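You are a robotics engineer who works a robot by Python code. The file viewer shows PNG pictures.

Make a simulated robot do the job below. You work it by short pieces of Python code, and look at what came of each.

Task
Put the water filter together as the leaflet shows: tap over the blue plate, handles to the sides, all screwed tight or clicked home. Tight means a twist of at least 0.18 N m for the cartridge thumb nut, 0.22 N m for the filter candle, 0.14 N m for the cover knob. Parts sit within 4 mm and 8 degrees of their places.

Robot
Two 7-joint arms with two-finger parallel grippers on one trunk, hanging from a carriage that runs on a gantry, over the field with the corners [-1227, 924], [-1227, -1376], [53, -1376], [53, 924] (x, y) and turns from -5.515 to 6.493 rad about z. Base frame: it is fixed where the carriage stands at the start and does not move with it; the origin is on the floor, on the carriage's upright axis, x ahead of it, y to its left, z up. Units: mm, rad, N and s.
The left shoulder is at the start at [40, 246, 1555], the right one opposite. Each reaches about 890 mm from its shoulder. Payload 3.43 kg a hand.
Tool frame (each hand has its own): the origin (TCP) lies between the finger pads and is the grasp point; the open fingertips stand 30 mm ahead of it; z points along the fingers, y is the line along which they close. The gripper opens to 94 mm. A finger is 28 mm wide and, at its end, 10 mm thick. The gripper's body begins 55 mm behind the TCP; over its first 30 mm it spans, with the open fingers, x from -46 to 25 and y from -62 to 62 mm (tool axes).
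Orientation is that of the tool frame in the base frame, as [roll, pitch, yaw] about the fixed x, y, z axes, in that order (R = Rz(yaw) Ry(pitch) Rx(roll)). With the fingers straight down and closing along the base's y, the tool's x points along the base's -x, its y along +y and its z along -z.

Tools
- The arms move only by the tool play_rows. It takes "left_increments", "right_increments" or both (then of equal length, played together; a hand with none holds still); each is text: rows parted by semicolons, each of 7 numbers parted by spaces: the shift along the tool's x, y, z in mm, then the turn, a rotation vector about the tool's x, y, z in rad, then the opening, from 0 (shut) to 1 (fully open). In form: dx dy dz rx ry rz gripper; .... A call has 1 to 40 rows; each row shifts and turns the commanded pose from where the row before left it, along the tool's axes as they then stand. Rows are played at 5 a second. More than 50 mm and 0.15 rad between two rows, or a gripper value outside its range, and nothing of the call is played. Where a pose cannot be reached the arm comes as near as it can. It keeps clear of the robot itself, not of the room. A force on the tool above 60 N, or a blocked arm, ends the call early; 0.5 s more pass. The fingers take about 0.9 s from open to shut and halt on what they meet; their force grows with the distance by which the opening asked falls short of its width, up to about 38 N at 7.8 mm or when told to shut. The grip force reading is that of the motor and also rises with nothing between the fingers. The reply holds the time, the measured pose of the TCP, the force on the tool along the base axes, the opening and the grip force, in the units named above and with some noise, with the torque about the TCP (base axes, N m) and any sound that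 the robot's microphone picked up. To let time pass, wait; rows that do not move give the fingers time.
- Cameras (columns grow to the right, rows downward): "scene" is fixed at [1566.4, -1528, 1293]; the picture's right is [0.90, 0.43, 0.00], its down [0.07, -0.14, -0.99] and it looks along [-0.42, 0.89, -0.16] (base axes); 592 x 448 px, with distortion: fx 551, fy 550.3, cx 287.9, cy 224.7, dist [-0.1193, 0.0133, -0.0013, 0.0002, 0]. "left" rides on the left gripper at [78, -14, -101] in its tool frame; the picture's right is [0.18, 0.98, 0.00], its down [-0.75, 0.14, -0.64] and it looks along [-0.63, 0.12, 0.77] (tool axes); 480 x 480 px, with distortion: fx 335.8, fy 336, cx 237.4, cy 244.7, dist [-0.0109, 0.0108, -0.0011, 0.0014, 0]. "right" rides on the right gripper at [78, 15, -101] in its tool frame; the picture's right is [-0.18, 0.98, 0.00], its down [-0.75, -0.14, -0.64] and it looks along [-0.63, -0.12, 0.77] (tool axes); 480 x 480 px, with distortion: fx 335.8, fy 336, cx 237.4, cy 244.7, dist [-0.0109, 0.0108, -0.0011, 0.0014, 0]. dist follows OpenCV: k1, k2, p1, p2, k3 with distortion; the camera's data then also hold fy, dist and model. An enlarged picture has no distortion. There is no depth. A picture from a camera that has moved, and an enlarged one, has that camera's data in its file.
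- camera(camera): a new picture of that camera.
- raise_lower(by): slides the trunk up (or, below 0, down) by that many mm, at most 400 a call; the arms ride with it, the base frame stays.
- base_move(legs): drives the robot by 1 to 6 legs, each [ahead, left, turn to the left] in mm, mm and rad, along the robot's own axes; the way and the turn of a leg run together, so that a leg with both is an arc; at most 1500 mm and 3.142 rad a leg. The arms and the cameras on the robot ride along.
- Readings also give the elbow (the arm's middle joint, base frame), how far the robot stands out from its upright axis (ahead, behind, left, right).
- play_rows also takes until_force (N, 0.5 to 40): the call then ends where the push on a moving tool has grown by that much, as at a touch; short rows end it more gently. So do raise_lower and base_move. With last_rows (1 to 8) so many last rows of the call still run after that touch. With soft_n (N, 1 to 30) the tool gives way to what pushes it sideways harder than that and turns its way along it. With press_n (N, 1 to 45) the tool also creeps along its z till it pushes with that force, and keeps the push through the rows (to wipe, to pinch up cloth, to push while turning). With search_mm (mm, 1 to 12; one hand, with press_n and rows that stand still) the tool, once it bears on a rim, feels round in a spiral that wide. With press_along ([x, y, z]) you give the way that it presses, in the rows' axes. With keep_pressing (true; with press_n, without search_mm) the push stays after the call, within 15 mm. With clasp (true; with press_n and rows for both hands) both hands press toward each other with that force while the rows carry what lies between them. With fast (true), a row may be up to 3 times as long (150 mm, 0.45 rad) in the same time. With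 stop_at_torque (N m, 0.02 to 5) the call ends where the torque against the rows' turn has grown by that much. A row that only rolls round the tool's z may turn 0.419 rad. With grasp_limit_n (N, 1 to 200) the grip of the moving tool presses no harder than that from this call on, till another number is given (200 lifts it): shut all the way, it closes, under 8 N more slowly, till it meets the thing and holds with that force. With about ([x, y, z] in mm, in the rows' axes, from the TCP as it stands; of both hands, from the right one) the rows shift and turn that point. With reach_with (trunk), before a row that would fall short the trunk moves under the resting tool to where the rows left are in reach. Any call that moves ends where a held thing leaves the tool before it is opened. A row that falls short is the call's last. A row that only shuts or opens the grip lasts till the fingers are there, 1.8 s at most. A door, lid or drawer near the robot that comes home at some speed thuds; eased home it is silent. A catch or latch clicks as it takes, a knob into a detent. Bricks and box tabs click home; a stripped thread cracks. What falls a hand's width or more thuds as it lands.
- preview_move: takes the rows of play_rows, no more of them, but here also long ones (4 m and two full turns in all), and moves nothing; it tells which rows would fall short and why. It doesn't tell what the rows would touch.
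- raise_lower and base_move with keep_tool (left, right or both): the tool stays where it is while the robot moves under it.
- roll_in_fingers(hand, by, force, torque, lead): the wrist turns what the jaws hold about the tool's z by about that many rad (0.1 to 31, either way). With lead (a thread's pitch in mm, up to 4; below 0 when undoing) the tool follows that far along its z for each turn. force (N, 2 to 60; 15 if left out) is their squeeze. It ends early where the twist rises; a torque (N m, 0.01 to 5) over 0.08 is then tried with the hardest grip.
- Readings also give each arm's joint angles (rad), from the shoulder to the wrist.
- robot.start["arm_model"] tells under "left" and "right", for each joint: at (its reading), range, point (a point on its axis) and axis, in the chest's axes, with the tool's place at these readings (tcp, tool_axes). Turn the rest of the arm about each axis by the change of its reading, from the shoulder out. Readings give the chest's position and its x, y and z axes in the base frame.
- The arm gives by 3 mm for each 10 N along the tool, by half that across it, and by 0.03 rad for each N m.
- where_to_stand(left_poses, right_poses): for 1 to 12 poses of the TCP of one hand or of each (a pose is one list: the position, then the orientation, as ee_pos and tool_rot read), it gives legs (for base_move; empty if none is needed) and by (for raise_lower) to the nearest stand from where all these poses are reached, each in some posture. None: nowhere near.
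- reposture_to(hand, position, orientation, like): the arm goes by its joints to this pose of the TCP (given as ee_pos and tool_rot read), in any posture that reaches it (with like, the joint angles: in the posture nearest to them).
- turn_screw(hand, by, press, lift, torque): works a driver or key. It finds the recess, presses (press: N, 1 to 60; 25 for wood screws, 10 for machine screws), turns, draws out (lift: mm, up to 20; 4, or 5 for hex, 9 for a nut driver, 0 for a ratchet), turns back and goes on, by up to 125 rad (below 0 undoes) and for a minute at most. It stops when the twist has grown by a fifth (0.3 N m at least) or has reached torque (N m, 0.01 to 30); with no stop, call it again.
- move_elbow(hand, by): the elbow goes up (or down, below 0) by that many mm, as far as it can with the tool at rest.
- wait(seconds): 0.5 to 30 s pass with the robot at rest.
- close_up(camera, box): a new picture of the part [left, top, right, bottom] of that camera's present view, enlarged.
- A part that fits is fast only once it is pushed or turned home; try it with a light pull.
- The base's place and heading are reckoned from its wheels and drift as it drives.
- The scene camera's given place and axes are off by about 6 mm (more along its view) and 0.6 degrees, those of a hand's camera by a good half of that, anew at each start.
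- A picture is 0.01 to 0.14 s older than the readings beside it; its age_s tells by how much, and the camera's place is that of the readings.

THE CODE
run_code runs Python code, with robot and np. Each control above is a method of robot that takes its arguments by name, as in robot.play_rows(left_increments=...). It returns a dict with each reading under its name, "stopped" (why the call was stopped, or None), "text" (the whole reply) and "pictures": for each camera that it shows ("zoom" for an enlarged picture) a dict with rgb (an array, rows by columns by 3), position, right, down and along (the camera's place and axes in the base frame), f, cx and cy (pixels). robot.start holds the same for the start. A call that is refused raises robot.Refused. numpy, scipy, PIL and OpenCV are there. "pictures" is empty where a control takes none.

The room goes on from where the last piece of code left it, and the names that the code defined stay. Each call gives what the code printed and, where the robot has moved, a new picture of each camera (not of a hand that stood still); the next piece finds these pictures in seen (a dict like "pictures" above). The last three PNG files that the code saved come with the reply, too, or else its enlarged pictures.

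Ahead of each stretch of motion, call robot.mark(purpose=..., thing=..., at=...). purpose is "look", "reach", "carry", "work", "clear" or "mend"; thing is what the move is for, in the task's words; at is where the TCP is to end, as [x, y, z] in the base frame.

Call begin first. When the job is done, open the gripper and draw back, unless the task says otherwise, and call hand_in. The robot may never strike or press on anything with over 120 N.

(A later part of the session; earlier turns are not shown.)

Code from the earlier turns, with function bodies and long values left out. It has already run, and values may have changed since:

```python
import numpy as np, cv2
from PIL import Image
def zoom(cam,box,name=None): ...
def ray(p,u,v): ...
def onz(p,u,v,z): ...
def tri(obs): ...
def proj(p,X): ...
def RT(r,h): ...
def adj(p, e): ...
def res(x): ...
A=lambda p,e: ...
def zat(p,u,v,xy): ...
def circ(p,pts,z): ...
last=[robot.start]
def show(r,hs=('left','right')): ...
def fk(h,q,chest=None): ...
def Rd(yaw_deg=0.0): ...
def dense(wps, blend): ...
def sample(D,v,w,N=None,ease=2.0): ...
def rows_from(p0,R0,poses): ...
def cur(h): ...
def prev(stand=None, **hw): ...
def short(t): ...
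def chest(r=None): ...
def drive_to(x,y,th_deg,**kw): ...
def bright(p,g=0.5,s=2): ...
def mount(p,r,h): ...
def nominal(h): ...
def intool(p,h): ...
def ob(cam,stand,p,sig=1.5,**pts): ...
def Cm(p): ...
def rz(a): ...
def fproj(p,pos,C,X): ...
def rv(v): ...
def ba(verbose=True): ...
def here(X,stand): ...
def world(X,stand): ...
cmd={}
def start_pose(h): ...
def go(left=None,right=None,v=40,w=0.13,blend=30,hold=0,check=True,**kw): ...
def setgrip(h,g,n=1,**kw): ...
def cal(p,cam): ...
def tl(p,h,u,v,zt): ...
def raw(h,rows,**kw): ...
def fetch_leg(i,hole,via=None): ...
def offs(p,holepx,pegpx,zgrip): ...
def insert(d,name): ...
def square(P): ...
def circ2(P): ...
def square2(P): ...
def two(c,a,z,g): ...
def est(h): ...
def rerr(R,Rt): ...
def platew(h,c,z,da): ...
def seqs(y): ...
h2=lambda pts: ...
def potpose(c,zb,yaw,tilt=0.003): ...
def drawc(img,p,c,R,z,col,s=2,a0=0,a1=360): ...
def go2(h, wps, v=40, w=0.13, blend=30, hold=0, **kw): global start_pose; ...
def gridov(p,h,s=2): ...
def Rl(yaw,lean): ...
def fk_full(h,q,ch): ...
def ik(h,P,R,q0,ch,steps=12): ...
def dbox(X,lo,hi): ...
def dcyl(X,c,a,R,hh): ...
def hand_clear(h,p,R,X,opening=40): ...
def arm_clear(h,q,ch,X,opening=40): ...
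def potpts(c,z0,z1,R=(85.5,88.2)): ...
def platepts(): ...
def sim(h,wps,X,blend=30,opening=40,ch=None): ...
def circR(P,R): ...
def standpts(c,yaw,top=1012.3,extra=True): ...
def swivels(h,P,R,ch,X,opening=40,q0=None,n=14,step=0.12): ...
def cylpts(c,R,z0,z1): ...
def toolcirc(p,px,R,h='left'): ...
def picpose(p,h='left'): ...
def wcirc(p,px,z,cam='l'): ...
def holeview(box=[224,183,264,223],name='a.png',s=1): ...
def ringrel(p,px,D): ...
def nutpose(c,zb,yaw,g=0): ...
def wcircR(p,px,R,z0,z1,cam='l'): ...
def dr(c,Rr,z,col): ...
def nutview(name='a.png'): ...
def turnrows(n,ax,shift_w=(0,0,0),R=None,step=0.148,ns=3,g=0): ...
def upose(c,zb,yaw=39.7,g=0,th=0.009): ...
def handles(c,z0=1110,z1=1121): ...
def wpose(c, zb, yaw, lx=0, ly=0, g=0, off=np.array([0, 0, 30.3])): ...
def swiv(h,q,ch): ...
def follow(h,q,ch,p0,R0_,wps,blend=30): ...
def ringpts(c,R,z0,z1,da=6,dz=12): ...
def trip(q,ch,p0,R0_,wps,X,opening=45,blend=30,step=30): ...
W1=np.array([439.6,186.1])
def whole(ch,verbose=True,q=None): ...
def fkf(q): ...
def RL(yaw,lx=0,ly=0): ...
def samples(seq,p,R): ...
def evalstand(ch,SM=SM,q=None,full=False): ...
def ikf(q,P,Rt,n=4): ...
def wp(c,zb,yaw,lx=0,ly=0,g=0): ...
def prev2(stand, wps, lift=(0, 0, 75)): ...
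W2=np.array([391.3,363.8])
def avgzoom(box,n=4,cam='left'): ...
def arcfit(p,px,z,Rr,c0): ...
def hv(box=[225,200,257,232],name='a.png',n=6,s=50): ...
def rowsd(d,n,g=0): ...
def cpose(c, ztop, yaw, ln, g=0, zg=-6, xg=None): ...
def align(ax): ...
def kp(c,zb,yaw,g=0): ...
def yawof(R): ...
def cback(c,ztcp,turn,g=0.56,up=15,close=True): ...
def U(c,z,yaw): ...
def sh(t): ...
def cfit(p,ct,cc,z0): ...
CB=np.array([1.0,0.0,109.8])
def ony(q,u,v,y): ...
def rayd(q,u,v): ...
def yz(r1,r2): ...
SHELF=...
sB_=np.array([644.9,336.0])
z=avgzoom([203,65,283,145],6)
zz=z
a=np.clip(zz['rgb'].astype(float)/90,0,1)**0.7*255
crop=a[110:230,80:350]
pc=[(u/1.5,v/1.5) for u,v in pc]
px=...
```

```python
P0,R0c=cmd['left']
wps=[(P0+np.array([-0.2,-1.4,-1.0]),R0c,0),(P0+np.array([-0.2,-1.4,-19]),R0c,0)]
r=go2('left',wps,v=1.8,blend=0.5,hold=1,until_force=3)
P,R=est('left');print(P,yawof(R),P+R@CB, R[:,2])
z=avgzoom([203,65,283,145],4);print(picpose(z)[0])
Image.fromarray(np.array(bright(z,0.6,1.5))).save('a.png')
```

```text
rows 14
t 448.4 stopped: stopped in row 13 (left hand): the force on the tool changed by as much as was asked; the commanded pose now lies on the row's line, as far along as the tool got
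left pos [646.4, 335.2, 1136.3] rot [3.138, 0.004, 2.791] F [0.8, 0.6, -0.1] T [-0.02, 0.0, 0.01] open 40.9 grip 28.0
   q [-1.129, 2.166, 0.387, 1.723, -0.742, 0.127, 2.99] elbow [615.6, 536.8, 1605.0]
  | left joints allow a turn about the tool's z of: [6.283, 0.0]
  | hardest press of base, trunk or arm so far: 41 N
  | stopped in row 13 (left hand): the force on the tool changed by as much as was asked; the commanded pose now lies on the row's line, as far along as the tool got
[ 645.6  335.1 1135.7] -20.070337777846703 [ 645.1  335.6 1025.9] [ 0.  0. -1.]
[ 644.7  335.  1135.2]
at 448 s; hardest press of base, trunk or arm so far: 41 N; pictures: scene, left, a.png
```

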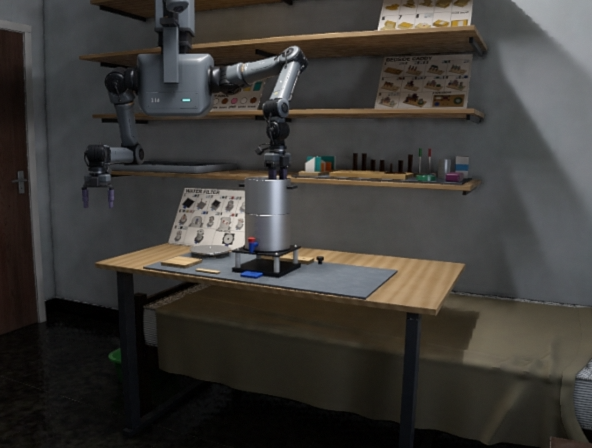

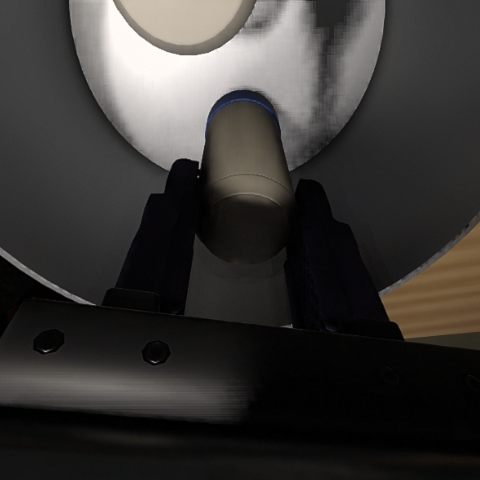

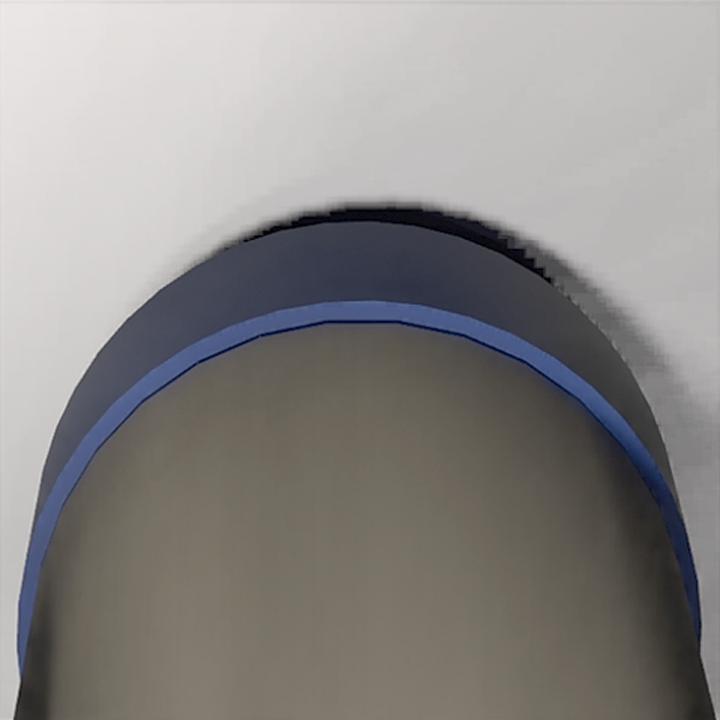

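```python
P,R=est('left');cmd['left']=(P,R)
wps=[(P,R@rz(a)) for a in np.linspace(0.6,6.2,10)]
print(sim('left',wps,SHELF,blend=0.1))
rows=';'.join(['0 0 0 0 0 0.345 0']*18)
print(robot.preview_move(left_increments=rows)['text'])
q=last[0]['left_joint angles']
for p_,R_ in wps:
    for k in range(3): q,err=ik('left',p_,R_,q,chest(),steps=4)
    print(np.round(q,2),err)
print(robot.start['arm_model']['left'])
```

```text
{'fore': (171.4, [646.0, 335.0, 1136.0]), 'elbow': (110.0, [646.0, 335.0, 1136.0]), 'j5': (380.3, [646.0, 335.0, 1136.0]), 'j6': (398.2, [646.0, 335.0, 1136.0]), 'body': (398.0, [646.0, 335.0, 1136.0]), 'cam': (362.0, [646.0, 335.0, 1136.0]), 'fing': (407.1, [646.0, 335.0, 1136.0])}
every row is in reach
[-1.1  2.2  0.3  1.7 -0.7  0.2  2.5] 1.6077746776921858e-13
[-1.1  2.3  0.2  1.7 -0.5  0.2  1.9] 5.084229945850415e-13
[-1.   2.4  0.1  1.8 -0.4  0.2  1.3] 2.5421149729252077e-13
[-1.   2.5 -0.1  1.8 -0.3  0.2  0.8] 0.0
[-1.1  2.6 -0.2  1.8 -0.1  0.2  0.3] 3.2155493553843715e-13
[-1.1  2.7 -0.3  1.8  0.   0.3 -0.3] 2.2737367544323206e-13
[-1.1  2.8 -0.4  1.8  0.2  0.2 -0.8] 3.2155493553843715e-13
[-1.2  2.9 -0.5  1.8  0.3  0.2 -1.4] 1.1368683772161603e-13
[-1.2  3.  -0.6  1.7  0.5  0.2 -1.9] 5.115907697472721e-13
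[-1.3  3.1 -0.7  1.7  0.6  0.2 -2.4] 0.0
{'at': [-0.09826, -0.06772, 0.55851, 1.89508, -0.02566, -1.77587, -0.53704], 'range': [[-1.15192, 2.96706], [-0.40143, 2.56563], [-2.56563, 2.56563], [0.03491, 2.51327], [-1.46608, 1.46608], [-2.00713, 2.00713], [-3.00197, 3.00197]], 'point': [[40.0, 173.2, 0.0], [40.0, 246.2, 0.0], [30.1, 239.3, -100.9], [33.1, 239.8, -340.1], [272.9, 391.0, -313.1], [338.7, 430.1, -297.1], [338.7, 430.1, -352.1]], 'axis': [[0.0, -1.0, 0.0], [0.9952, 0.0, -0.098], [0.0978, 0.0677, 0.9929], [0.5329, -0.8461, 0.0052], [-0.175, -0.1042, 0.979], [0.5115, -0.8593, 0.0], [0.0, 0.0, 1.0]], 'slides': [False, False, False, False, False, False, False], 'tcp': [338.7, 430.1, -487.1], 'tool_axes': [[-1.0, 0.0001, 0.0], [0.0001, 1.0, 0.0], [0.0, 0.0, -1.0]]}
at 448 s; hardest press of base, trunk or arm so far: 41 N; pictures: scene
```

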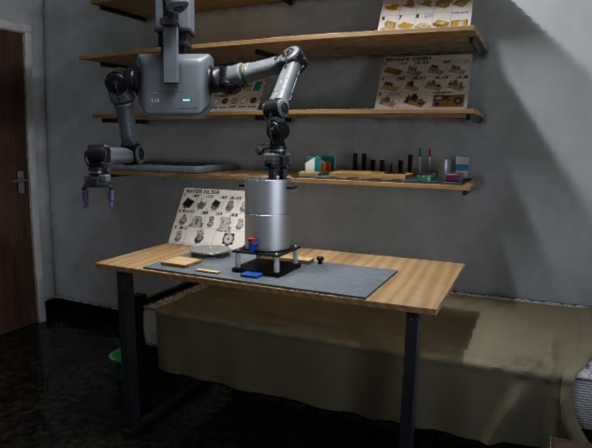

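```python
robot.mark(purpose='work',thing='filter candle',at=[645,335.5,1134.5])
r=raw('left',';'.join(['0 0 0 0 0 0.347 0']*17),press_n=7,grasp_limit_n=18,stop_at_torque=0.14)
P,R=est('left');print(P,yawof(R),P+R@CB, R[:,2])
zoom('scene',[240,140,296,196]);
z=zoom('scene',[240,140,296,196]);Image.fromarray(cv2.resize(z['rgb'],None,fx=2,fy=2,interpolation=cv2.INTER_CUBIC)).save('a.png')
```

```text
t 452.2 stopped: None
left pos [646.6, 334.8, 1134.5] rot [3.141, 0.003, -3.107] F [0.7, 0.7, 5.4] T [0.27, 0.17, 0.02] open 40.9 grip 19.4
   q [-1.047, 2.585, -0.127, 1.761, -0.159, 0.25, -2.583] elbow [565.8, 430.4, 1662.3]
  | left joints allow a turn about the tool's z of: [0.349, -5.934]
  | hardest press of base, trunk or arm so far: 41 N
[ 645.7  335.2 1133.9] 1.9837903816767768 [ 644.9  335.2 1024.1] [ 0.  0. -1.]
at 452 s; hardest press of base, trunk or arm so far: 41 N; pictures: scene, left, a.png
```

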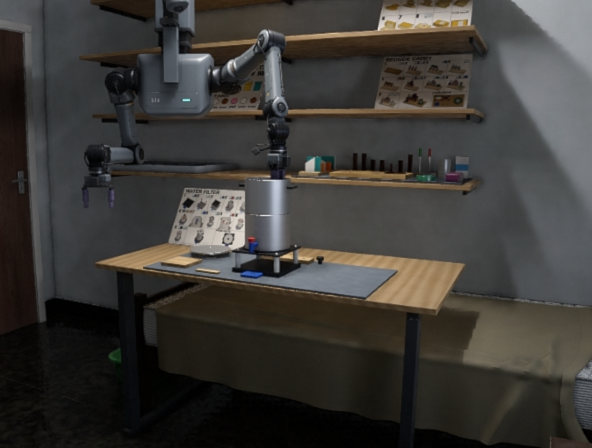

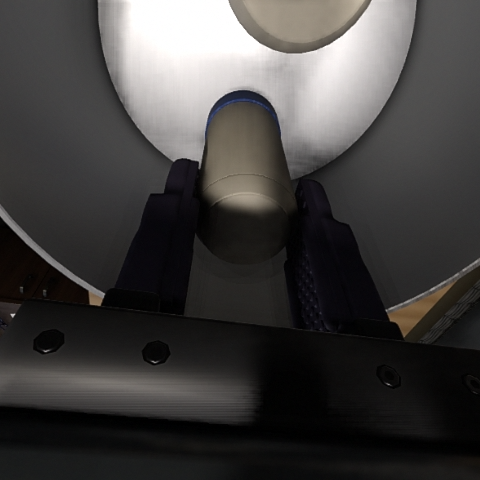

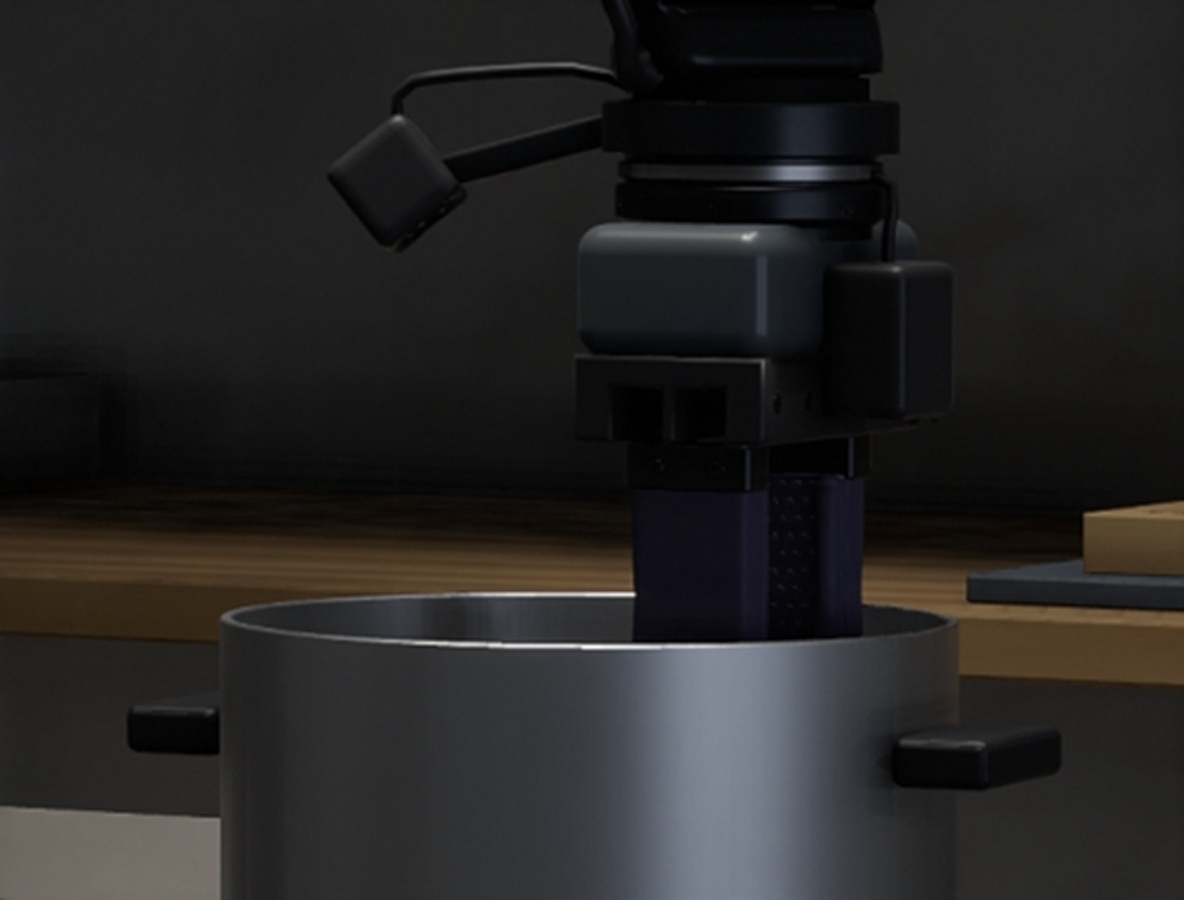

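```python
P,R=est('left')
wps=[(P+np.array([0,0,15]),R)]+[(P+np.array([0,0,15]),R@rz(-a)) for a in np.linspace(0.6,5.9,10)]
print(sim('left',wps,SHELF,blend=0.1))
cB=np.array([645.0,335.3])
r=cback(cB,1134.5,5.88)
z=avgzoom([170,140,330,300],3)
Image.fromarray(np.array(bright(z,0.6,1.5))).save('a.png');print(picpose(z)[0])
```

```text
{'fore': (162.8, [646.0, 335.0, 1149.0]), 'elbow': (97.9, [646.0, 335.0, 1149.0]), 'j5': (386.4, [646.0, 335.0, 1141.0]), 'j6': (397.6, [646.0, 335.0, 1149.0]), 'body': (400.6, [646.0, 335.0, 1149.0]), 'cam': (366.9, [646.0, 335.0, 1149.0]), 'fing': (407.7, [646.0, 335.0, 1149.0])}
t 456.9 stopped: None
left pos [644.3, 335.8, 1135.0] rot [-3.14, 0.003, 2.775] F [0.2, 0.2, 0.2] T [0.0, 0.01, -0.04] open 53.0 grip 0.1
   q [-1.166, 2.124, 0.464, 1.719, -0.794, 0.105, 2.946] elbow [621.7, 544.0, 1595.9]
  | left joints allow a turn about the tool's z of: [6.283, 0.0]
  | hardest press of base, trunk or arm so far: 41 N
[ 644.7  335.3 1133.8] -21.04700730586842
[ 645.2  334.7 1132.7]
at 457 s; hardest press of base, trunk or arm so far: 41 N; pictures: scene, left, a.png
```

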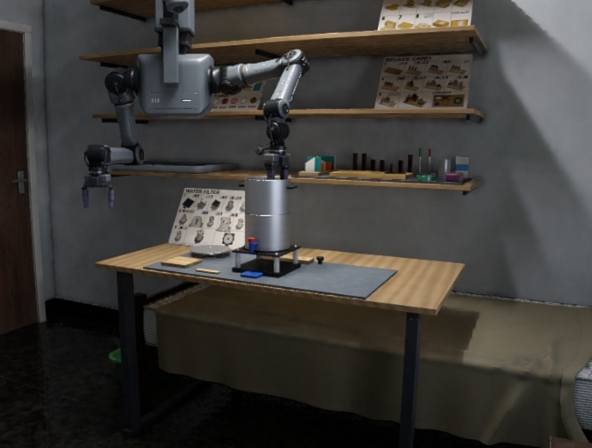

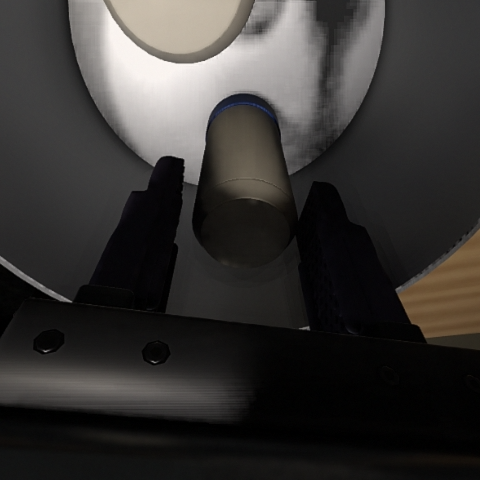

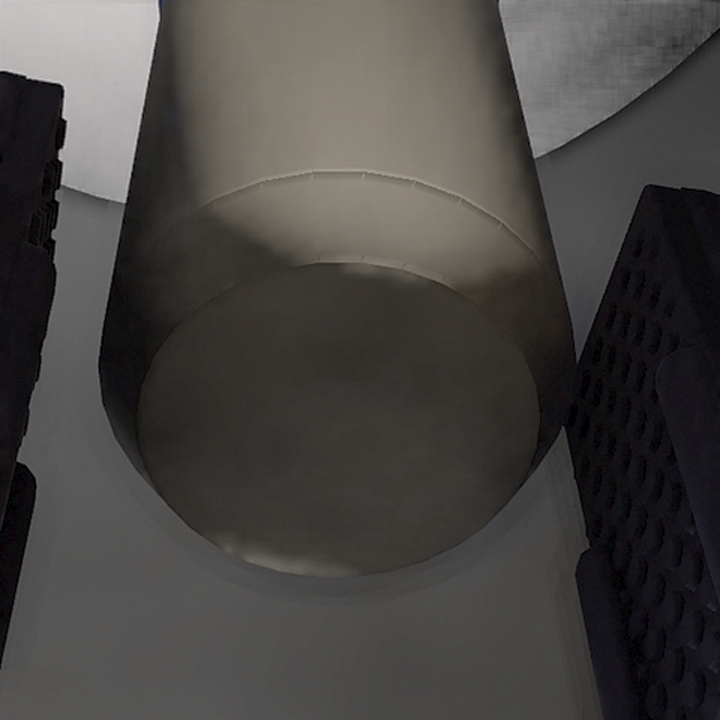

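```python
r=setgrip('left',0,grasp_limit_n=18)
r=raw('left',';'.join(['0 0 0 0 0 0.355 0']*17),press_n=7,stop_at_torque=0.14)
P,R=est('left');print(P,yawof(R),P+R@CB, R[:,2])
def sz(box=[240,140,296,196],name='a.png',fx=2):
    z=zoom('scene',box);Image.fromarray(cv2.resize(z['rgb'],None,fx=fx,fy=fx,interpolation=cv2.INTER_CUBIC)).save(name);return z
sz();
```

```text
t 458.7 stopped: None
left pos [644.6, 335.9, 1133.6] rot [-3.14, 0.003, 2.775] F [-0.7, -0.1, 1.4] T [0.01, -0.01, 0.05] open 41.1 grip 18.9
   q [-1.164, 2.124, 0.463, 1.719, -0.796, 0.105, 2.946] elbow [618.8, 544.0, 1598.4]
  | left joints allow a turn about the tool's z of: [6.283, 0.0]
  | hardest press of base, trunk or arm so far: 41 N
t 462.6 stopped: None
left pos [645.5, 334.3, 1133.2] rot [-3.14, 0.0, 3.029] F [-1.5, 1.1, 5.0] T [0.27, 0.16, 0.04] open 41.2 grip 18.2
   q [-1.047, 2.585, -0.127, 1.763, -0.157, 0.25, -2.728] elbow [568.1, 431.7, 1660.1]
  | left joints allow a turn about the tool's z of: [0.175, -5.934]
  | hardest press of base, trunk or arm so far: 41 N
[ 645.1  334.7 1132.4] -6.445253392093346 [ 644.   334.6 1022.6] [-0. -0. -1.]
at 463 s; hardest press of base, trunk or arm so far: 41 N; pictures: scene, left, a.png
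```

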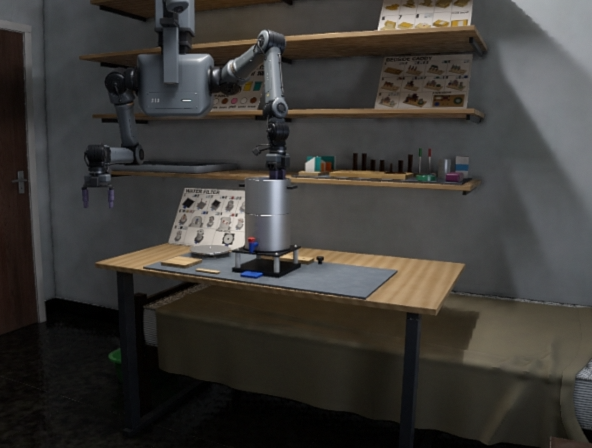

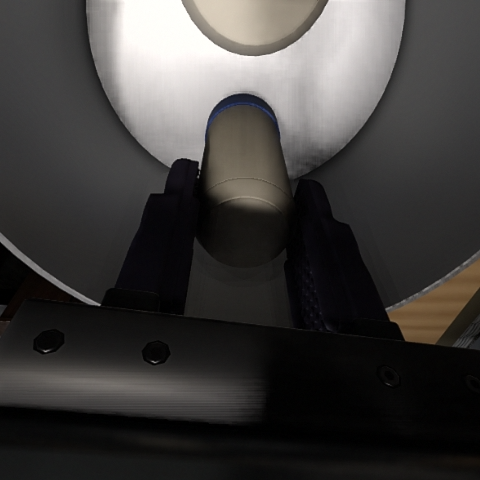

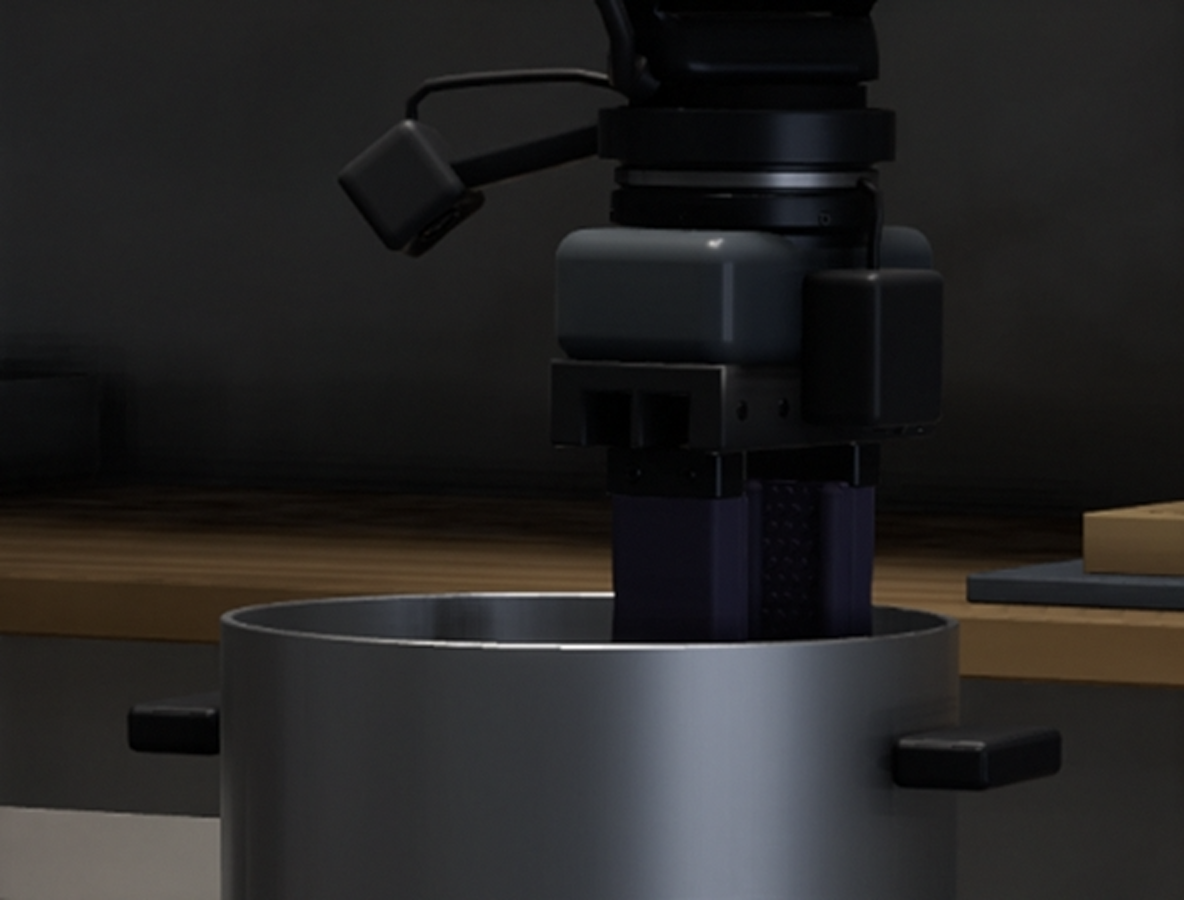

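```python
cB=np.array([644.9,335.2])
r=cback(cB,1133.8,6.0)
z=avgzoom([170,140,330,300],3)
Image.fromarray(np.array(bright(z,0.6,1.5))).save('a.png');print(picpose(z)[0])
```

```text
t 467.2 stopped: None
left pos [643.8, 334.3, 1133.3] rot [3.141, 0.001, 2.739] F [0.5, 0.3, -0.4] T [-0.01, -0.02, 0.03] open 53.2 grip 0.0
   q [-1.148, 2.143, 0.429, 1.724, -0.77, 0.112, 2.925] elbow [618.6, 539.3, 1601.4]
  | left joints allow a turn about the tool's z of: [6.109, 0.0]
  | hardest press of base, trunk or arm so far: 41 N
[ 643.7  334.2 1132.8] -23.097470173120623
[ 643.5  334.  1132.3]
at 467 s; hardest press of base, trunk or arm so far: 41 N; pictures: scene, left, a.png
```

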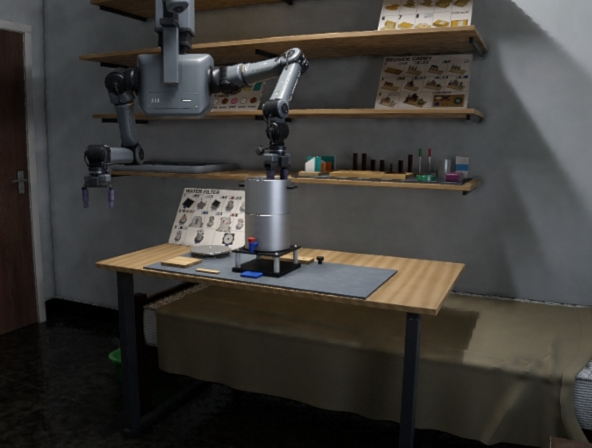

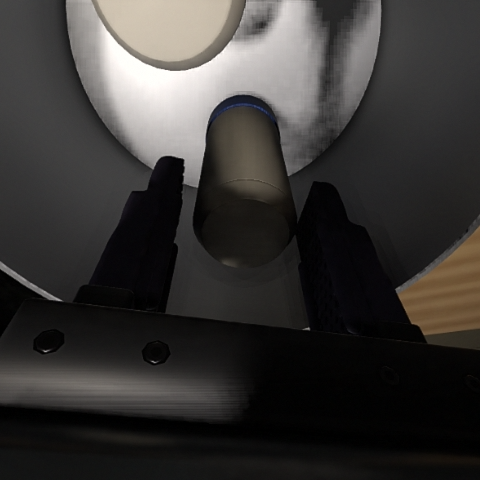

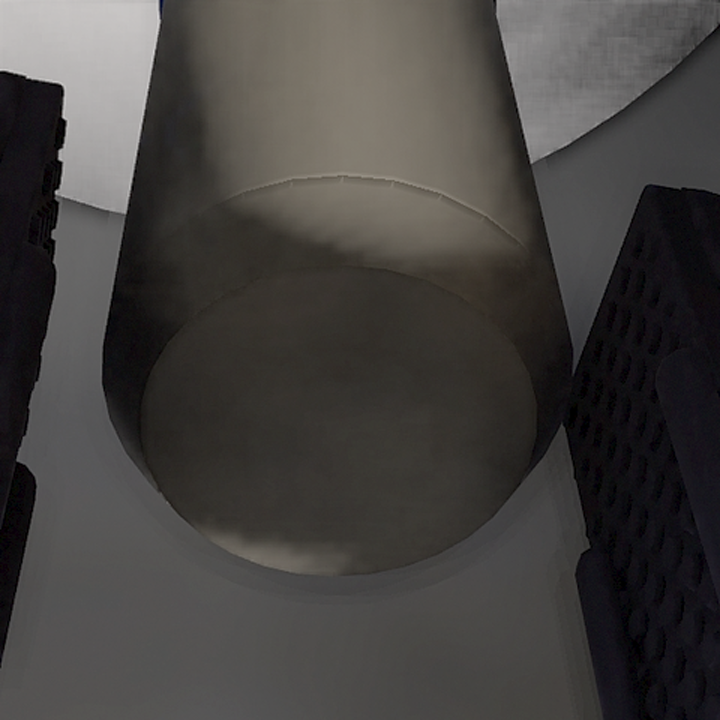

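```python
r=setgrip('left',0,grasp_limit_n=22)
r=raw('left',';'.join(['0 0 0 0 0 0.33 0']*11+['0 0 0 0 0 0.2 0']*12),press_n=10,stop_at_torque=0.14)
P,R=est('left');print(P,yawof(R),P+R@CB, R[:,2])
sz();
```

```text
t 468.6 stopped: None
left pos [643.8, 334.6, 1133.2] rot [3.141, 0.001, 2.739] F [-0.2, 0.1, 0.6] T [0.02, 0.05, -0.02] open 41.0 grip 22.3
   q [-1.148, 2.143, 0.428, 1.726, -0.77, 0.112, 2.923] elbow [618.6, 539.3, 1601.4]
  | left joints allow a turn about the tool's z of: [6.109, 0.0]
  | hardest press of base, trunk or arm so far: 41 N
t 473.7 stopped: None
left pos [644.0, 335.9, 1132.0] rot [-3.139, -0.001, 3.001] F [-3.4, 3.1, 8.4] T [0.01, 0.01, 0.05] open 41.1 grip 22.1
   q [-1.049, 2.581, -0.122, 1.765, -0.161, 0.246, -2.761] elbow [561.7, 435.5, 1663.5]
  | left joints allow a turn about the tool's z of: [0.175, -6.109]
  | hardest press of base, trunk or arm so far: 41 N
[ 643.9  335.  1131.9] -8.107036149372092 [ 642.7  334.9 1022.1] [-0. -0. -1.]
at 474 s; hardest press of base, trunk or arm so far: 41 N; pictures: scene, left, a.png
```

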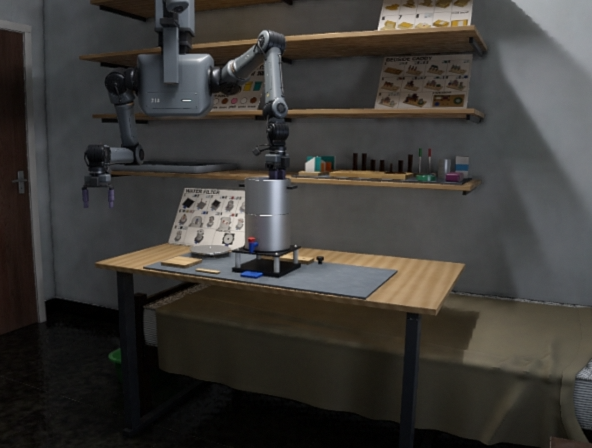

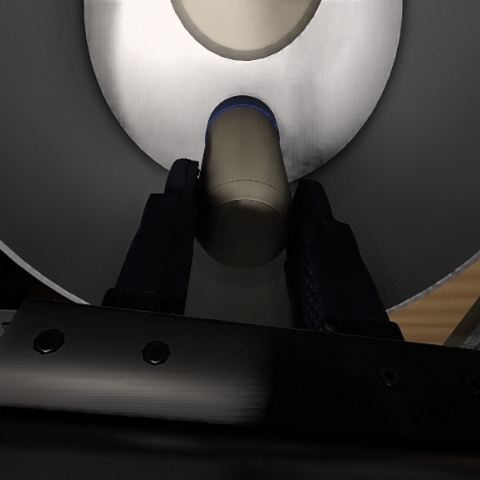

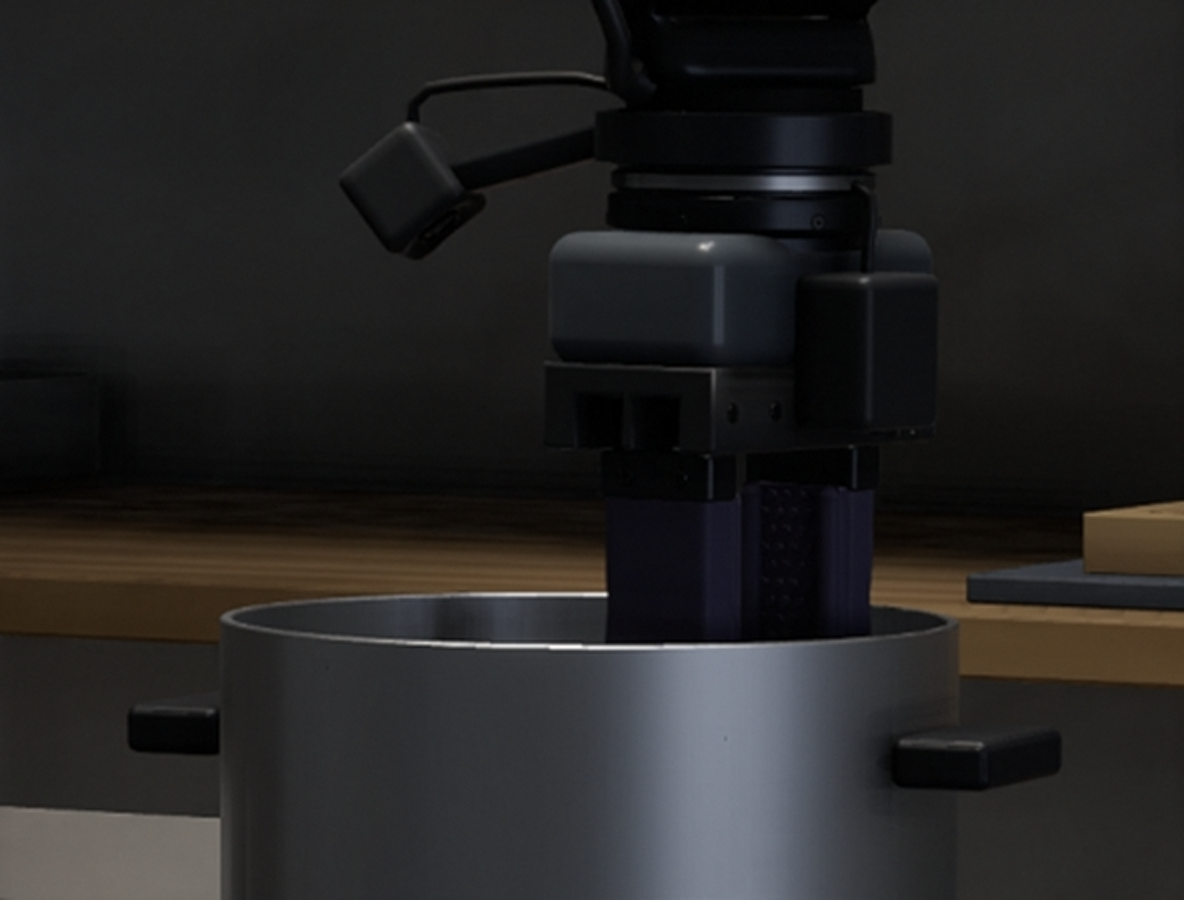

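```python
P,R=est('left')
d=R.T@np.array([644.6-P[0],335.2-P[1],0])
rows=['%.2f %.2f -2 0 0 0 0.52'%(d[0],d[1]),'0 0 0 0 0 0 0.52','0 0 0 0 0 0 0.52']+['0 0 0 0 0 -0.35 0.52']*3
r=raw('left',';'.join(rows))
P,R=est('left');print(P,yawof(R))
z=avgzoom([170,140,330,300],3)
Image.fromarray(np.array(bright(z,0.6,1.5))).save('a.png');print(picpose(z)[0])
```

```text
t 475.3 stopped: None
left pos [644.0, 337.3, 1130.7] rot [-3.134, 0.001, -2.236] F [-0.8, -1.2, 0.5] T [-0.01, -0.05, -0.02] open 49.2 grip 0.0
   q [-1.065, 2.309, 0.169, 1.749, -0.532, 0.175, -1.923] elbow [606.3, 502.0, 1632.1]
  | left joints allow a turn about the tool's z of: [1.222, -5.061]
  | hardest press of base, trunk or arm so far: 41 N
[ 643.8  337.7 1130.4] 51.91525171618785
[ 643.6  338.2 1130. ]
at 475 s; hardest press of base, trunk or arm so far: 41 N; pictures: scene, left, a.png
```

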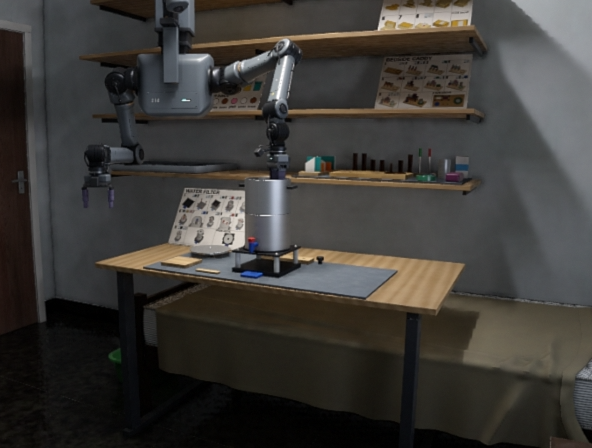

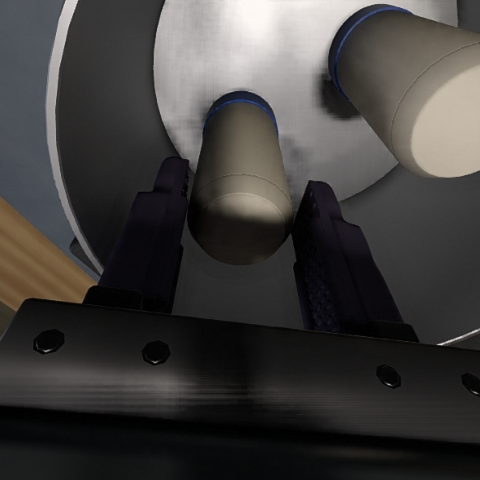

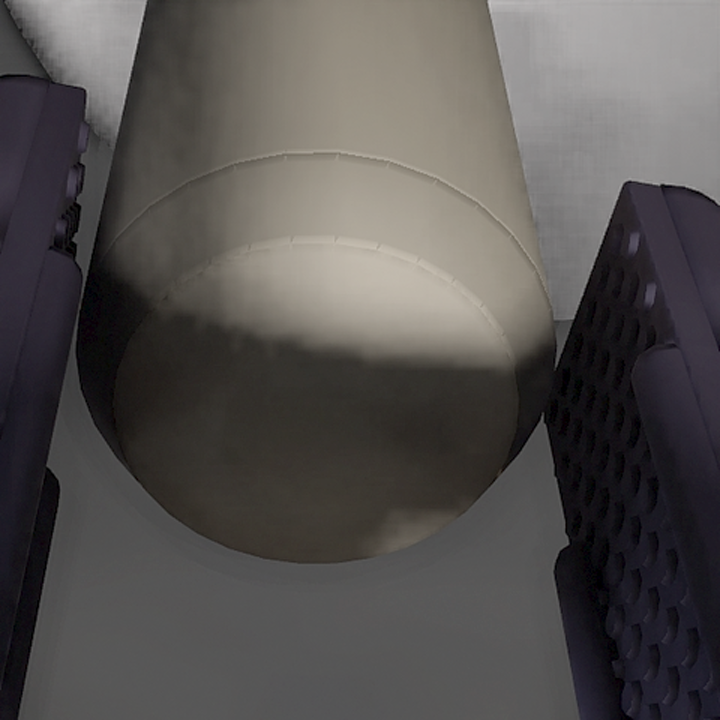

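```python
r=raw('left','1.1 -2.0 0 0 0 0 0.52;0 0 0 0 0 0 0',grasp_limit_n=200)
P,R=est('left');print(P,yawof(R))
z=avgzoom([170,140,330,300],3)
Image.fromarray(np.array(bright(z,0.6,1.5))).save('a.png');print(picpose(z)[0])
```

```text
t 476.8 stopped: None
left pos [645.1, 335.4, 1131.4] rot [-3.133, 0.001, -2.237] F [1.1, -0.1, -0.5] T [-0.02, 0.0, -0.03] open 41.0 grip 38.3
   q [-1.063, 2.311, 0.169, 1.745, -0.532, 0.178, -1.925] elbow [602.0, 501.1, 1631.1]
  | left joints allow a turn about the tool's z of: [1.222, -5.061]
  | hardest press of base, trunk or arm so far: 41 N
[ 645.2  335.3 1132.1] 51.80822947010511
[ 645.2  335.2 1132.7]
at 477 s; hardest press of base, trunk or arm so far: 41 N; pictures: scene, left, a.png
```

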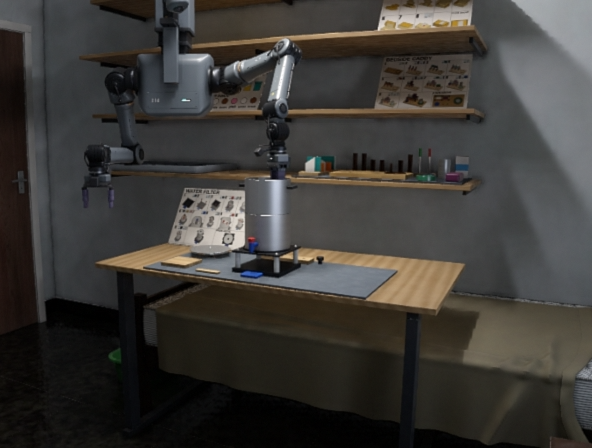

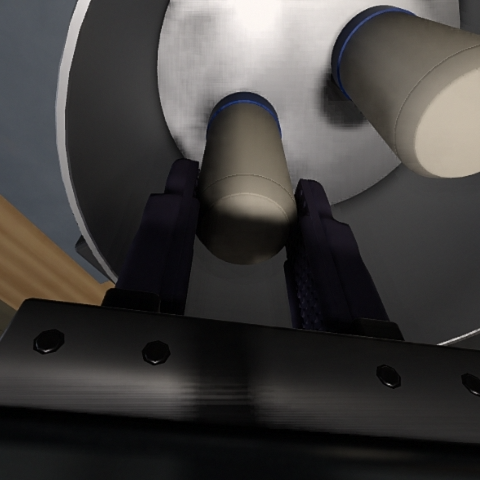

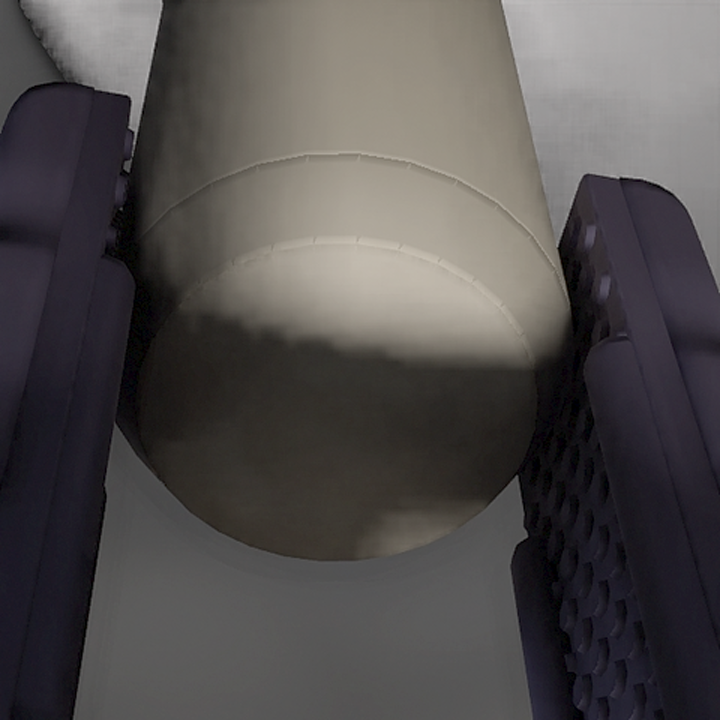

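```python
r=raw('left',';'.join(['0 0 0 0 0 0.05 0']*23),press_n=12,grasp_limit_n=24,stop_at_torque=0.15)
P,R=est('left');print(P,yawof(R),P+R@CB, R[:,2])
sz();
```

```text
t 481.6 stopped: stopped in row 19 (left hand): the torque grew by the amount asked; the commanded pose is now the measured one
left pos [645.4, 335.4, 1131.5] rot [-3.133, 0.001, -3.138] F [0.9, 0.7, 0.1] T [-0.01, 0.04, -0.01] open 41.0 grip 23.3
   q [-1.042, 2.459, -0.002, 1.756, -0.323, 0.225, -2.71] elbow [587.0, 463.8, 1651.6]
  | left joints allow a turn about the tool's z of: [0.349, -5.934]
  | hardest press of base, trunk or arm so far: 41 N
  | stopped in row 19 (left hand): the torque grew by the amount asked; the commanded pose is now the measured one
[ 645.2  334.9 1131.5] 0.18179112156836424 [ 644.2  334.  1021.7] [ 0. -0. -1.]
at 482 s; hardest press of base, trunk or arm so far: 41 N; pictures: scene, left, a.png
```

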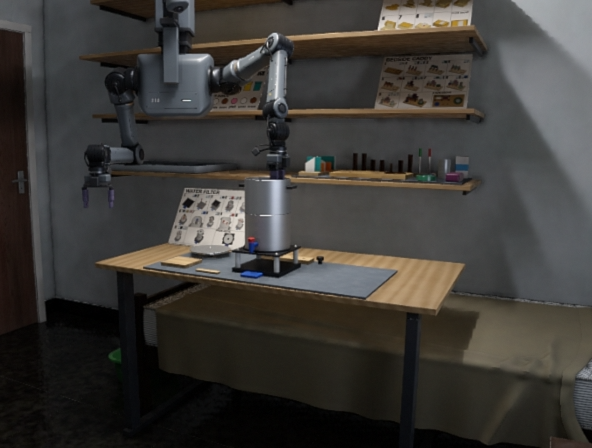

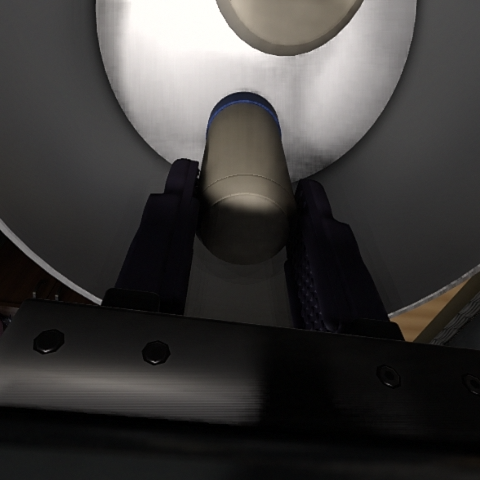

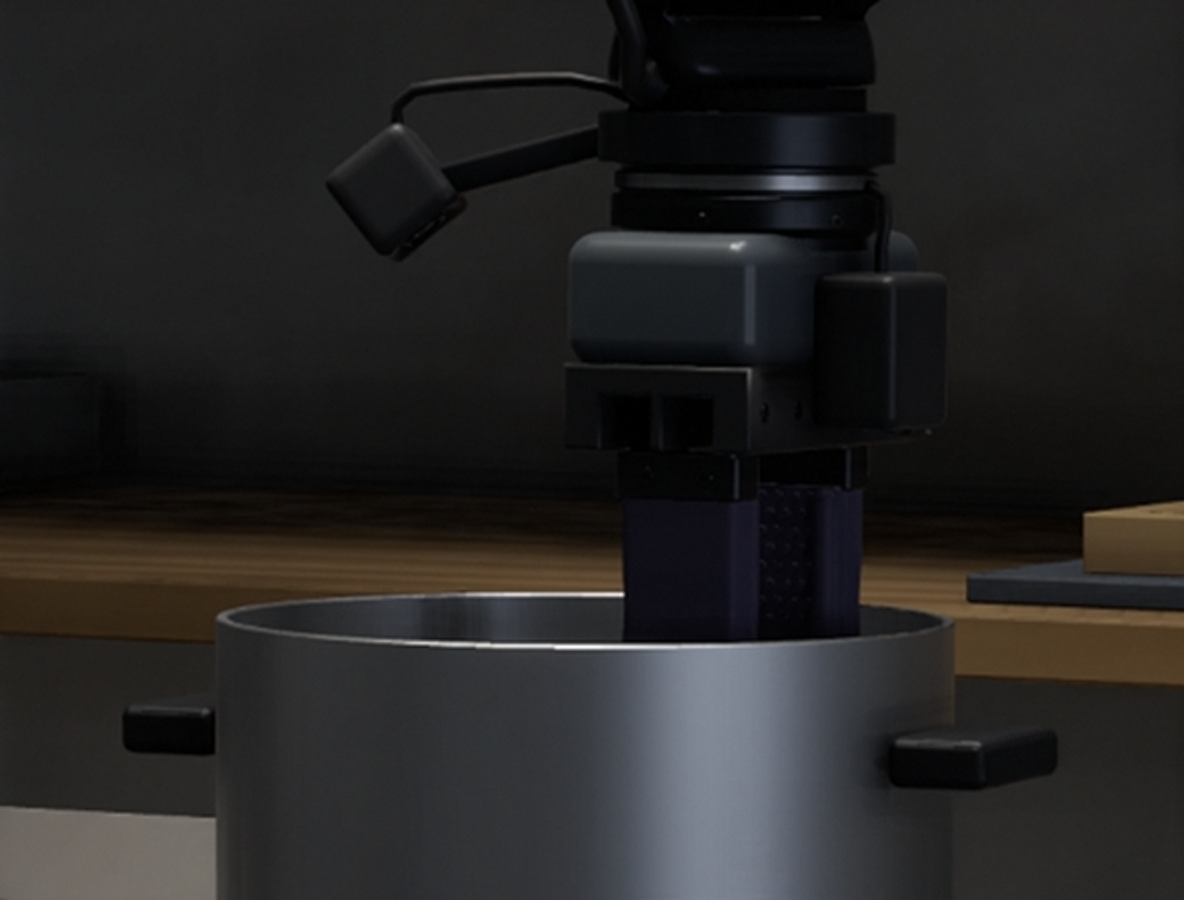

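```python
r=raw('left',';'.join(['0 0 0 0 0 0 0']*5+['0 0 0 0 0 0.007 0']*3+['0 0 0 0 0 0 0']*3),press_n=18,grasp_limit_n=200,keep_pressing=True)
P,R=est('left');print(P,yawof(R))
sz();
```

```text
t 483.9 stopped: None
left pos [646.1, 334.4, 1133.1] rot [-3.137, -0.003, 3.133] F [-2.6, 4.4, 18.3] T [0.15, -0.1, 0.09] open 40.8 grip 37.4
   q [-1.045, 2.463, -0.003, 1.752, -0.319, 0.229, -2.721] elbow [584.5, 465.0, 1652.2]
  | left joints allow a turn about the tool's z of: [0.349, -5.934]
  | hardest press of base, trunk or arm so far: 41 N
[ 645.5  333.9 1132.1] -0.5006983884868725
at 484 s; hardest press of base, trunk or arm so far: 41 N; pictures: scene, a.png
```

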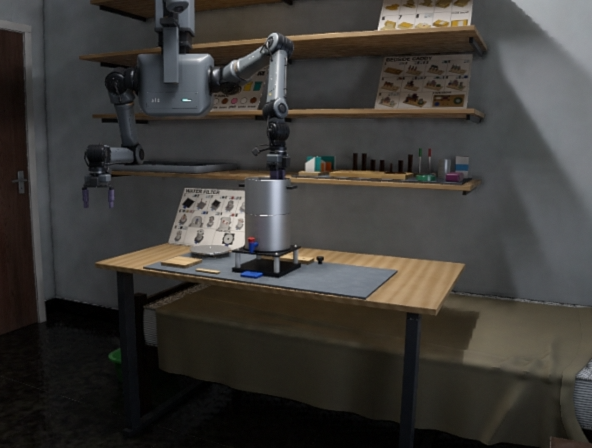

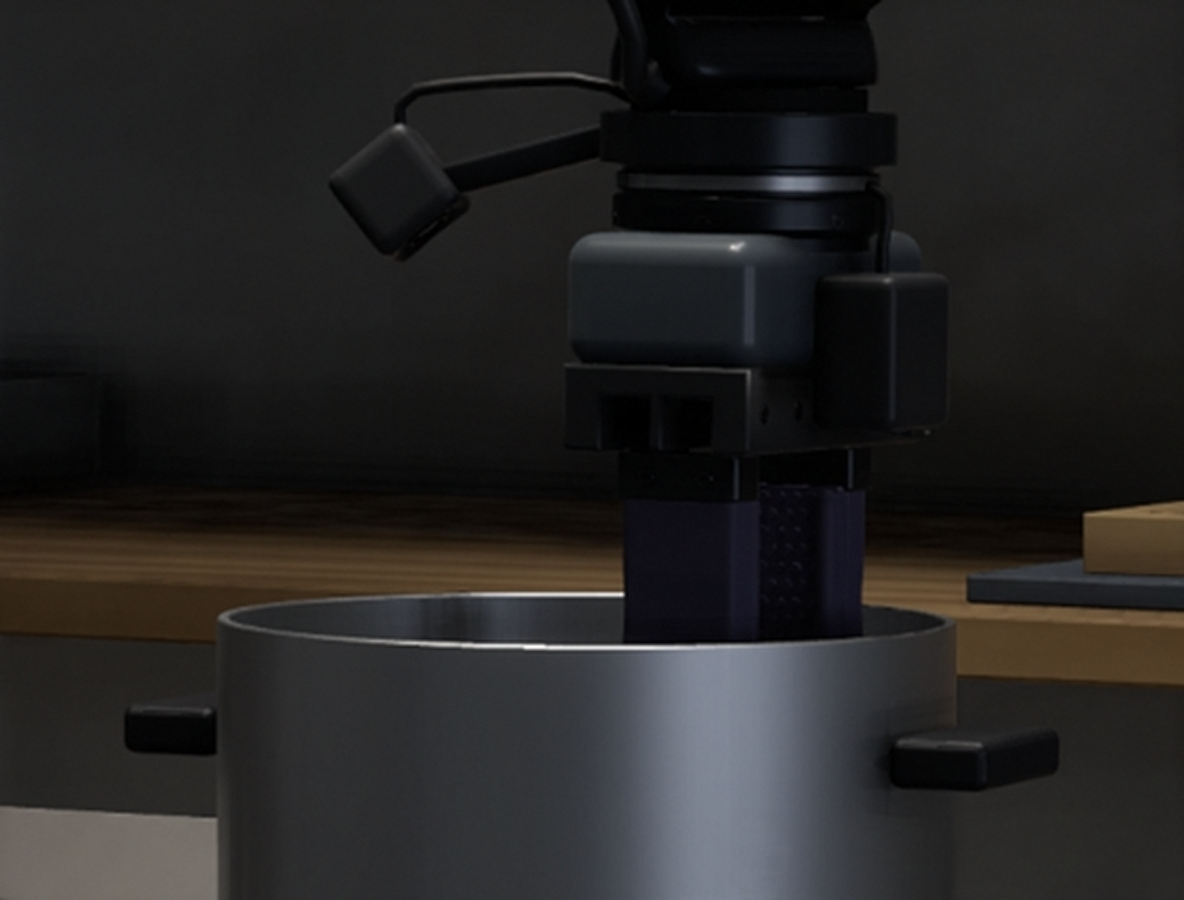

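```python
r=raw('left',';'.join(['0 0 0 0 0 0.007 0']*3+['0 0 0 0 0 0 0']*3),press_n=18,keep_pressing=True)
P,R=est('left');print(P,yawof(R))
sz();
```

```text
t 485.3 stopped: None
left pos [646.2, 334.4, 1133.1] rot [-3.137, -0.002, 3.112] F [-3.2, 2.6, 16.5] T [0.03, 0.02, 0.14] open 40.8 grip 37.8
   q [-1.045, 2.466, -0.007, 1.752, -0.316, 0.229, -2.737] elbow [580.6, 461.6, 1650.3]
  | left joints allow a turn about the tool's z of: [0.349, -5.934]
  | hardest press of base, trunk or arm so far: 41 N
[ 646.2  334.3 1132.4] -1.625643973019066
at 485 s; hardest press of base, trunk or arm so far: 41 N; pictures: scene, a.png
```

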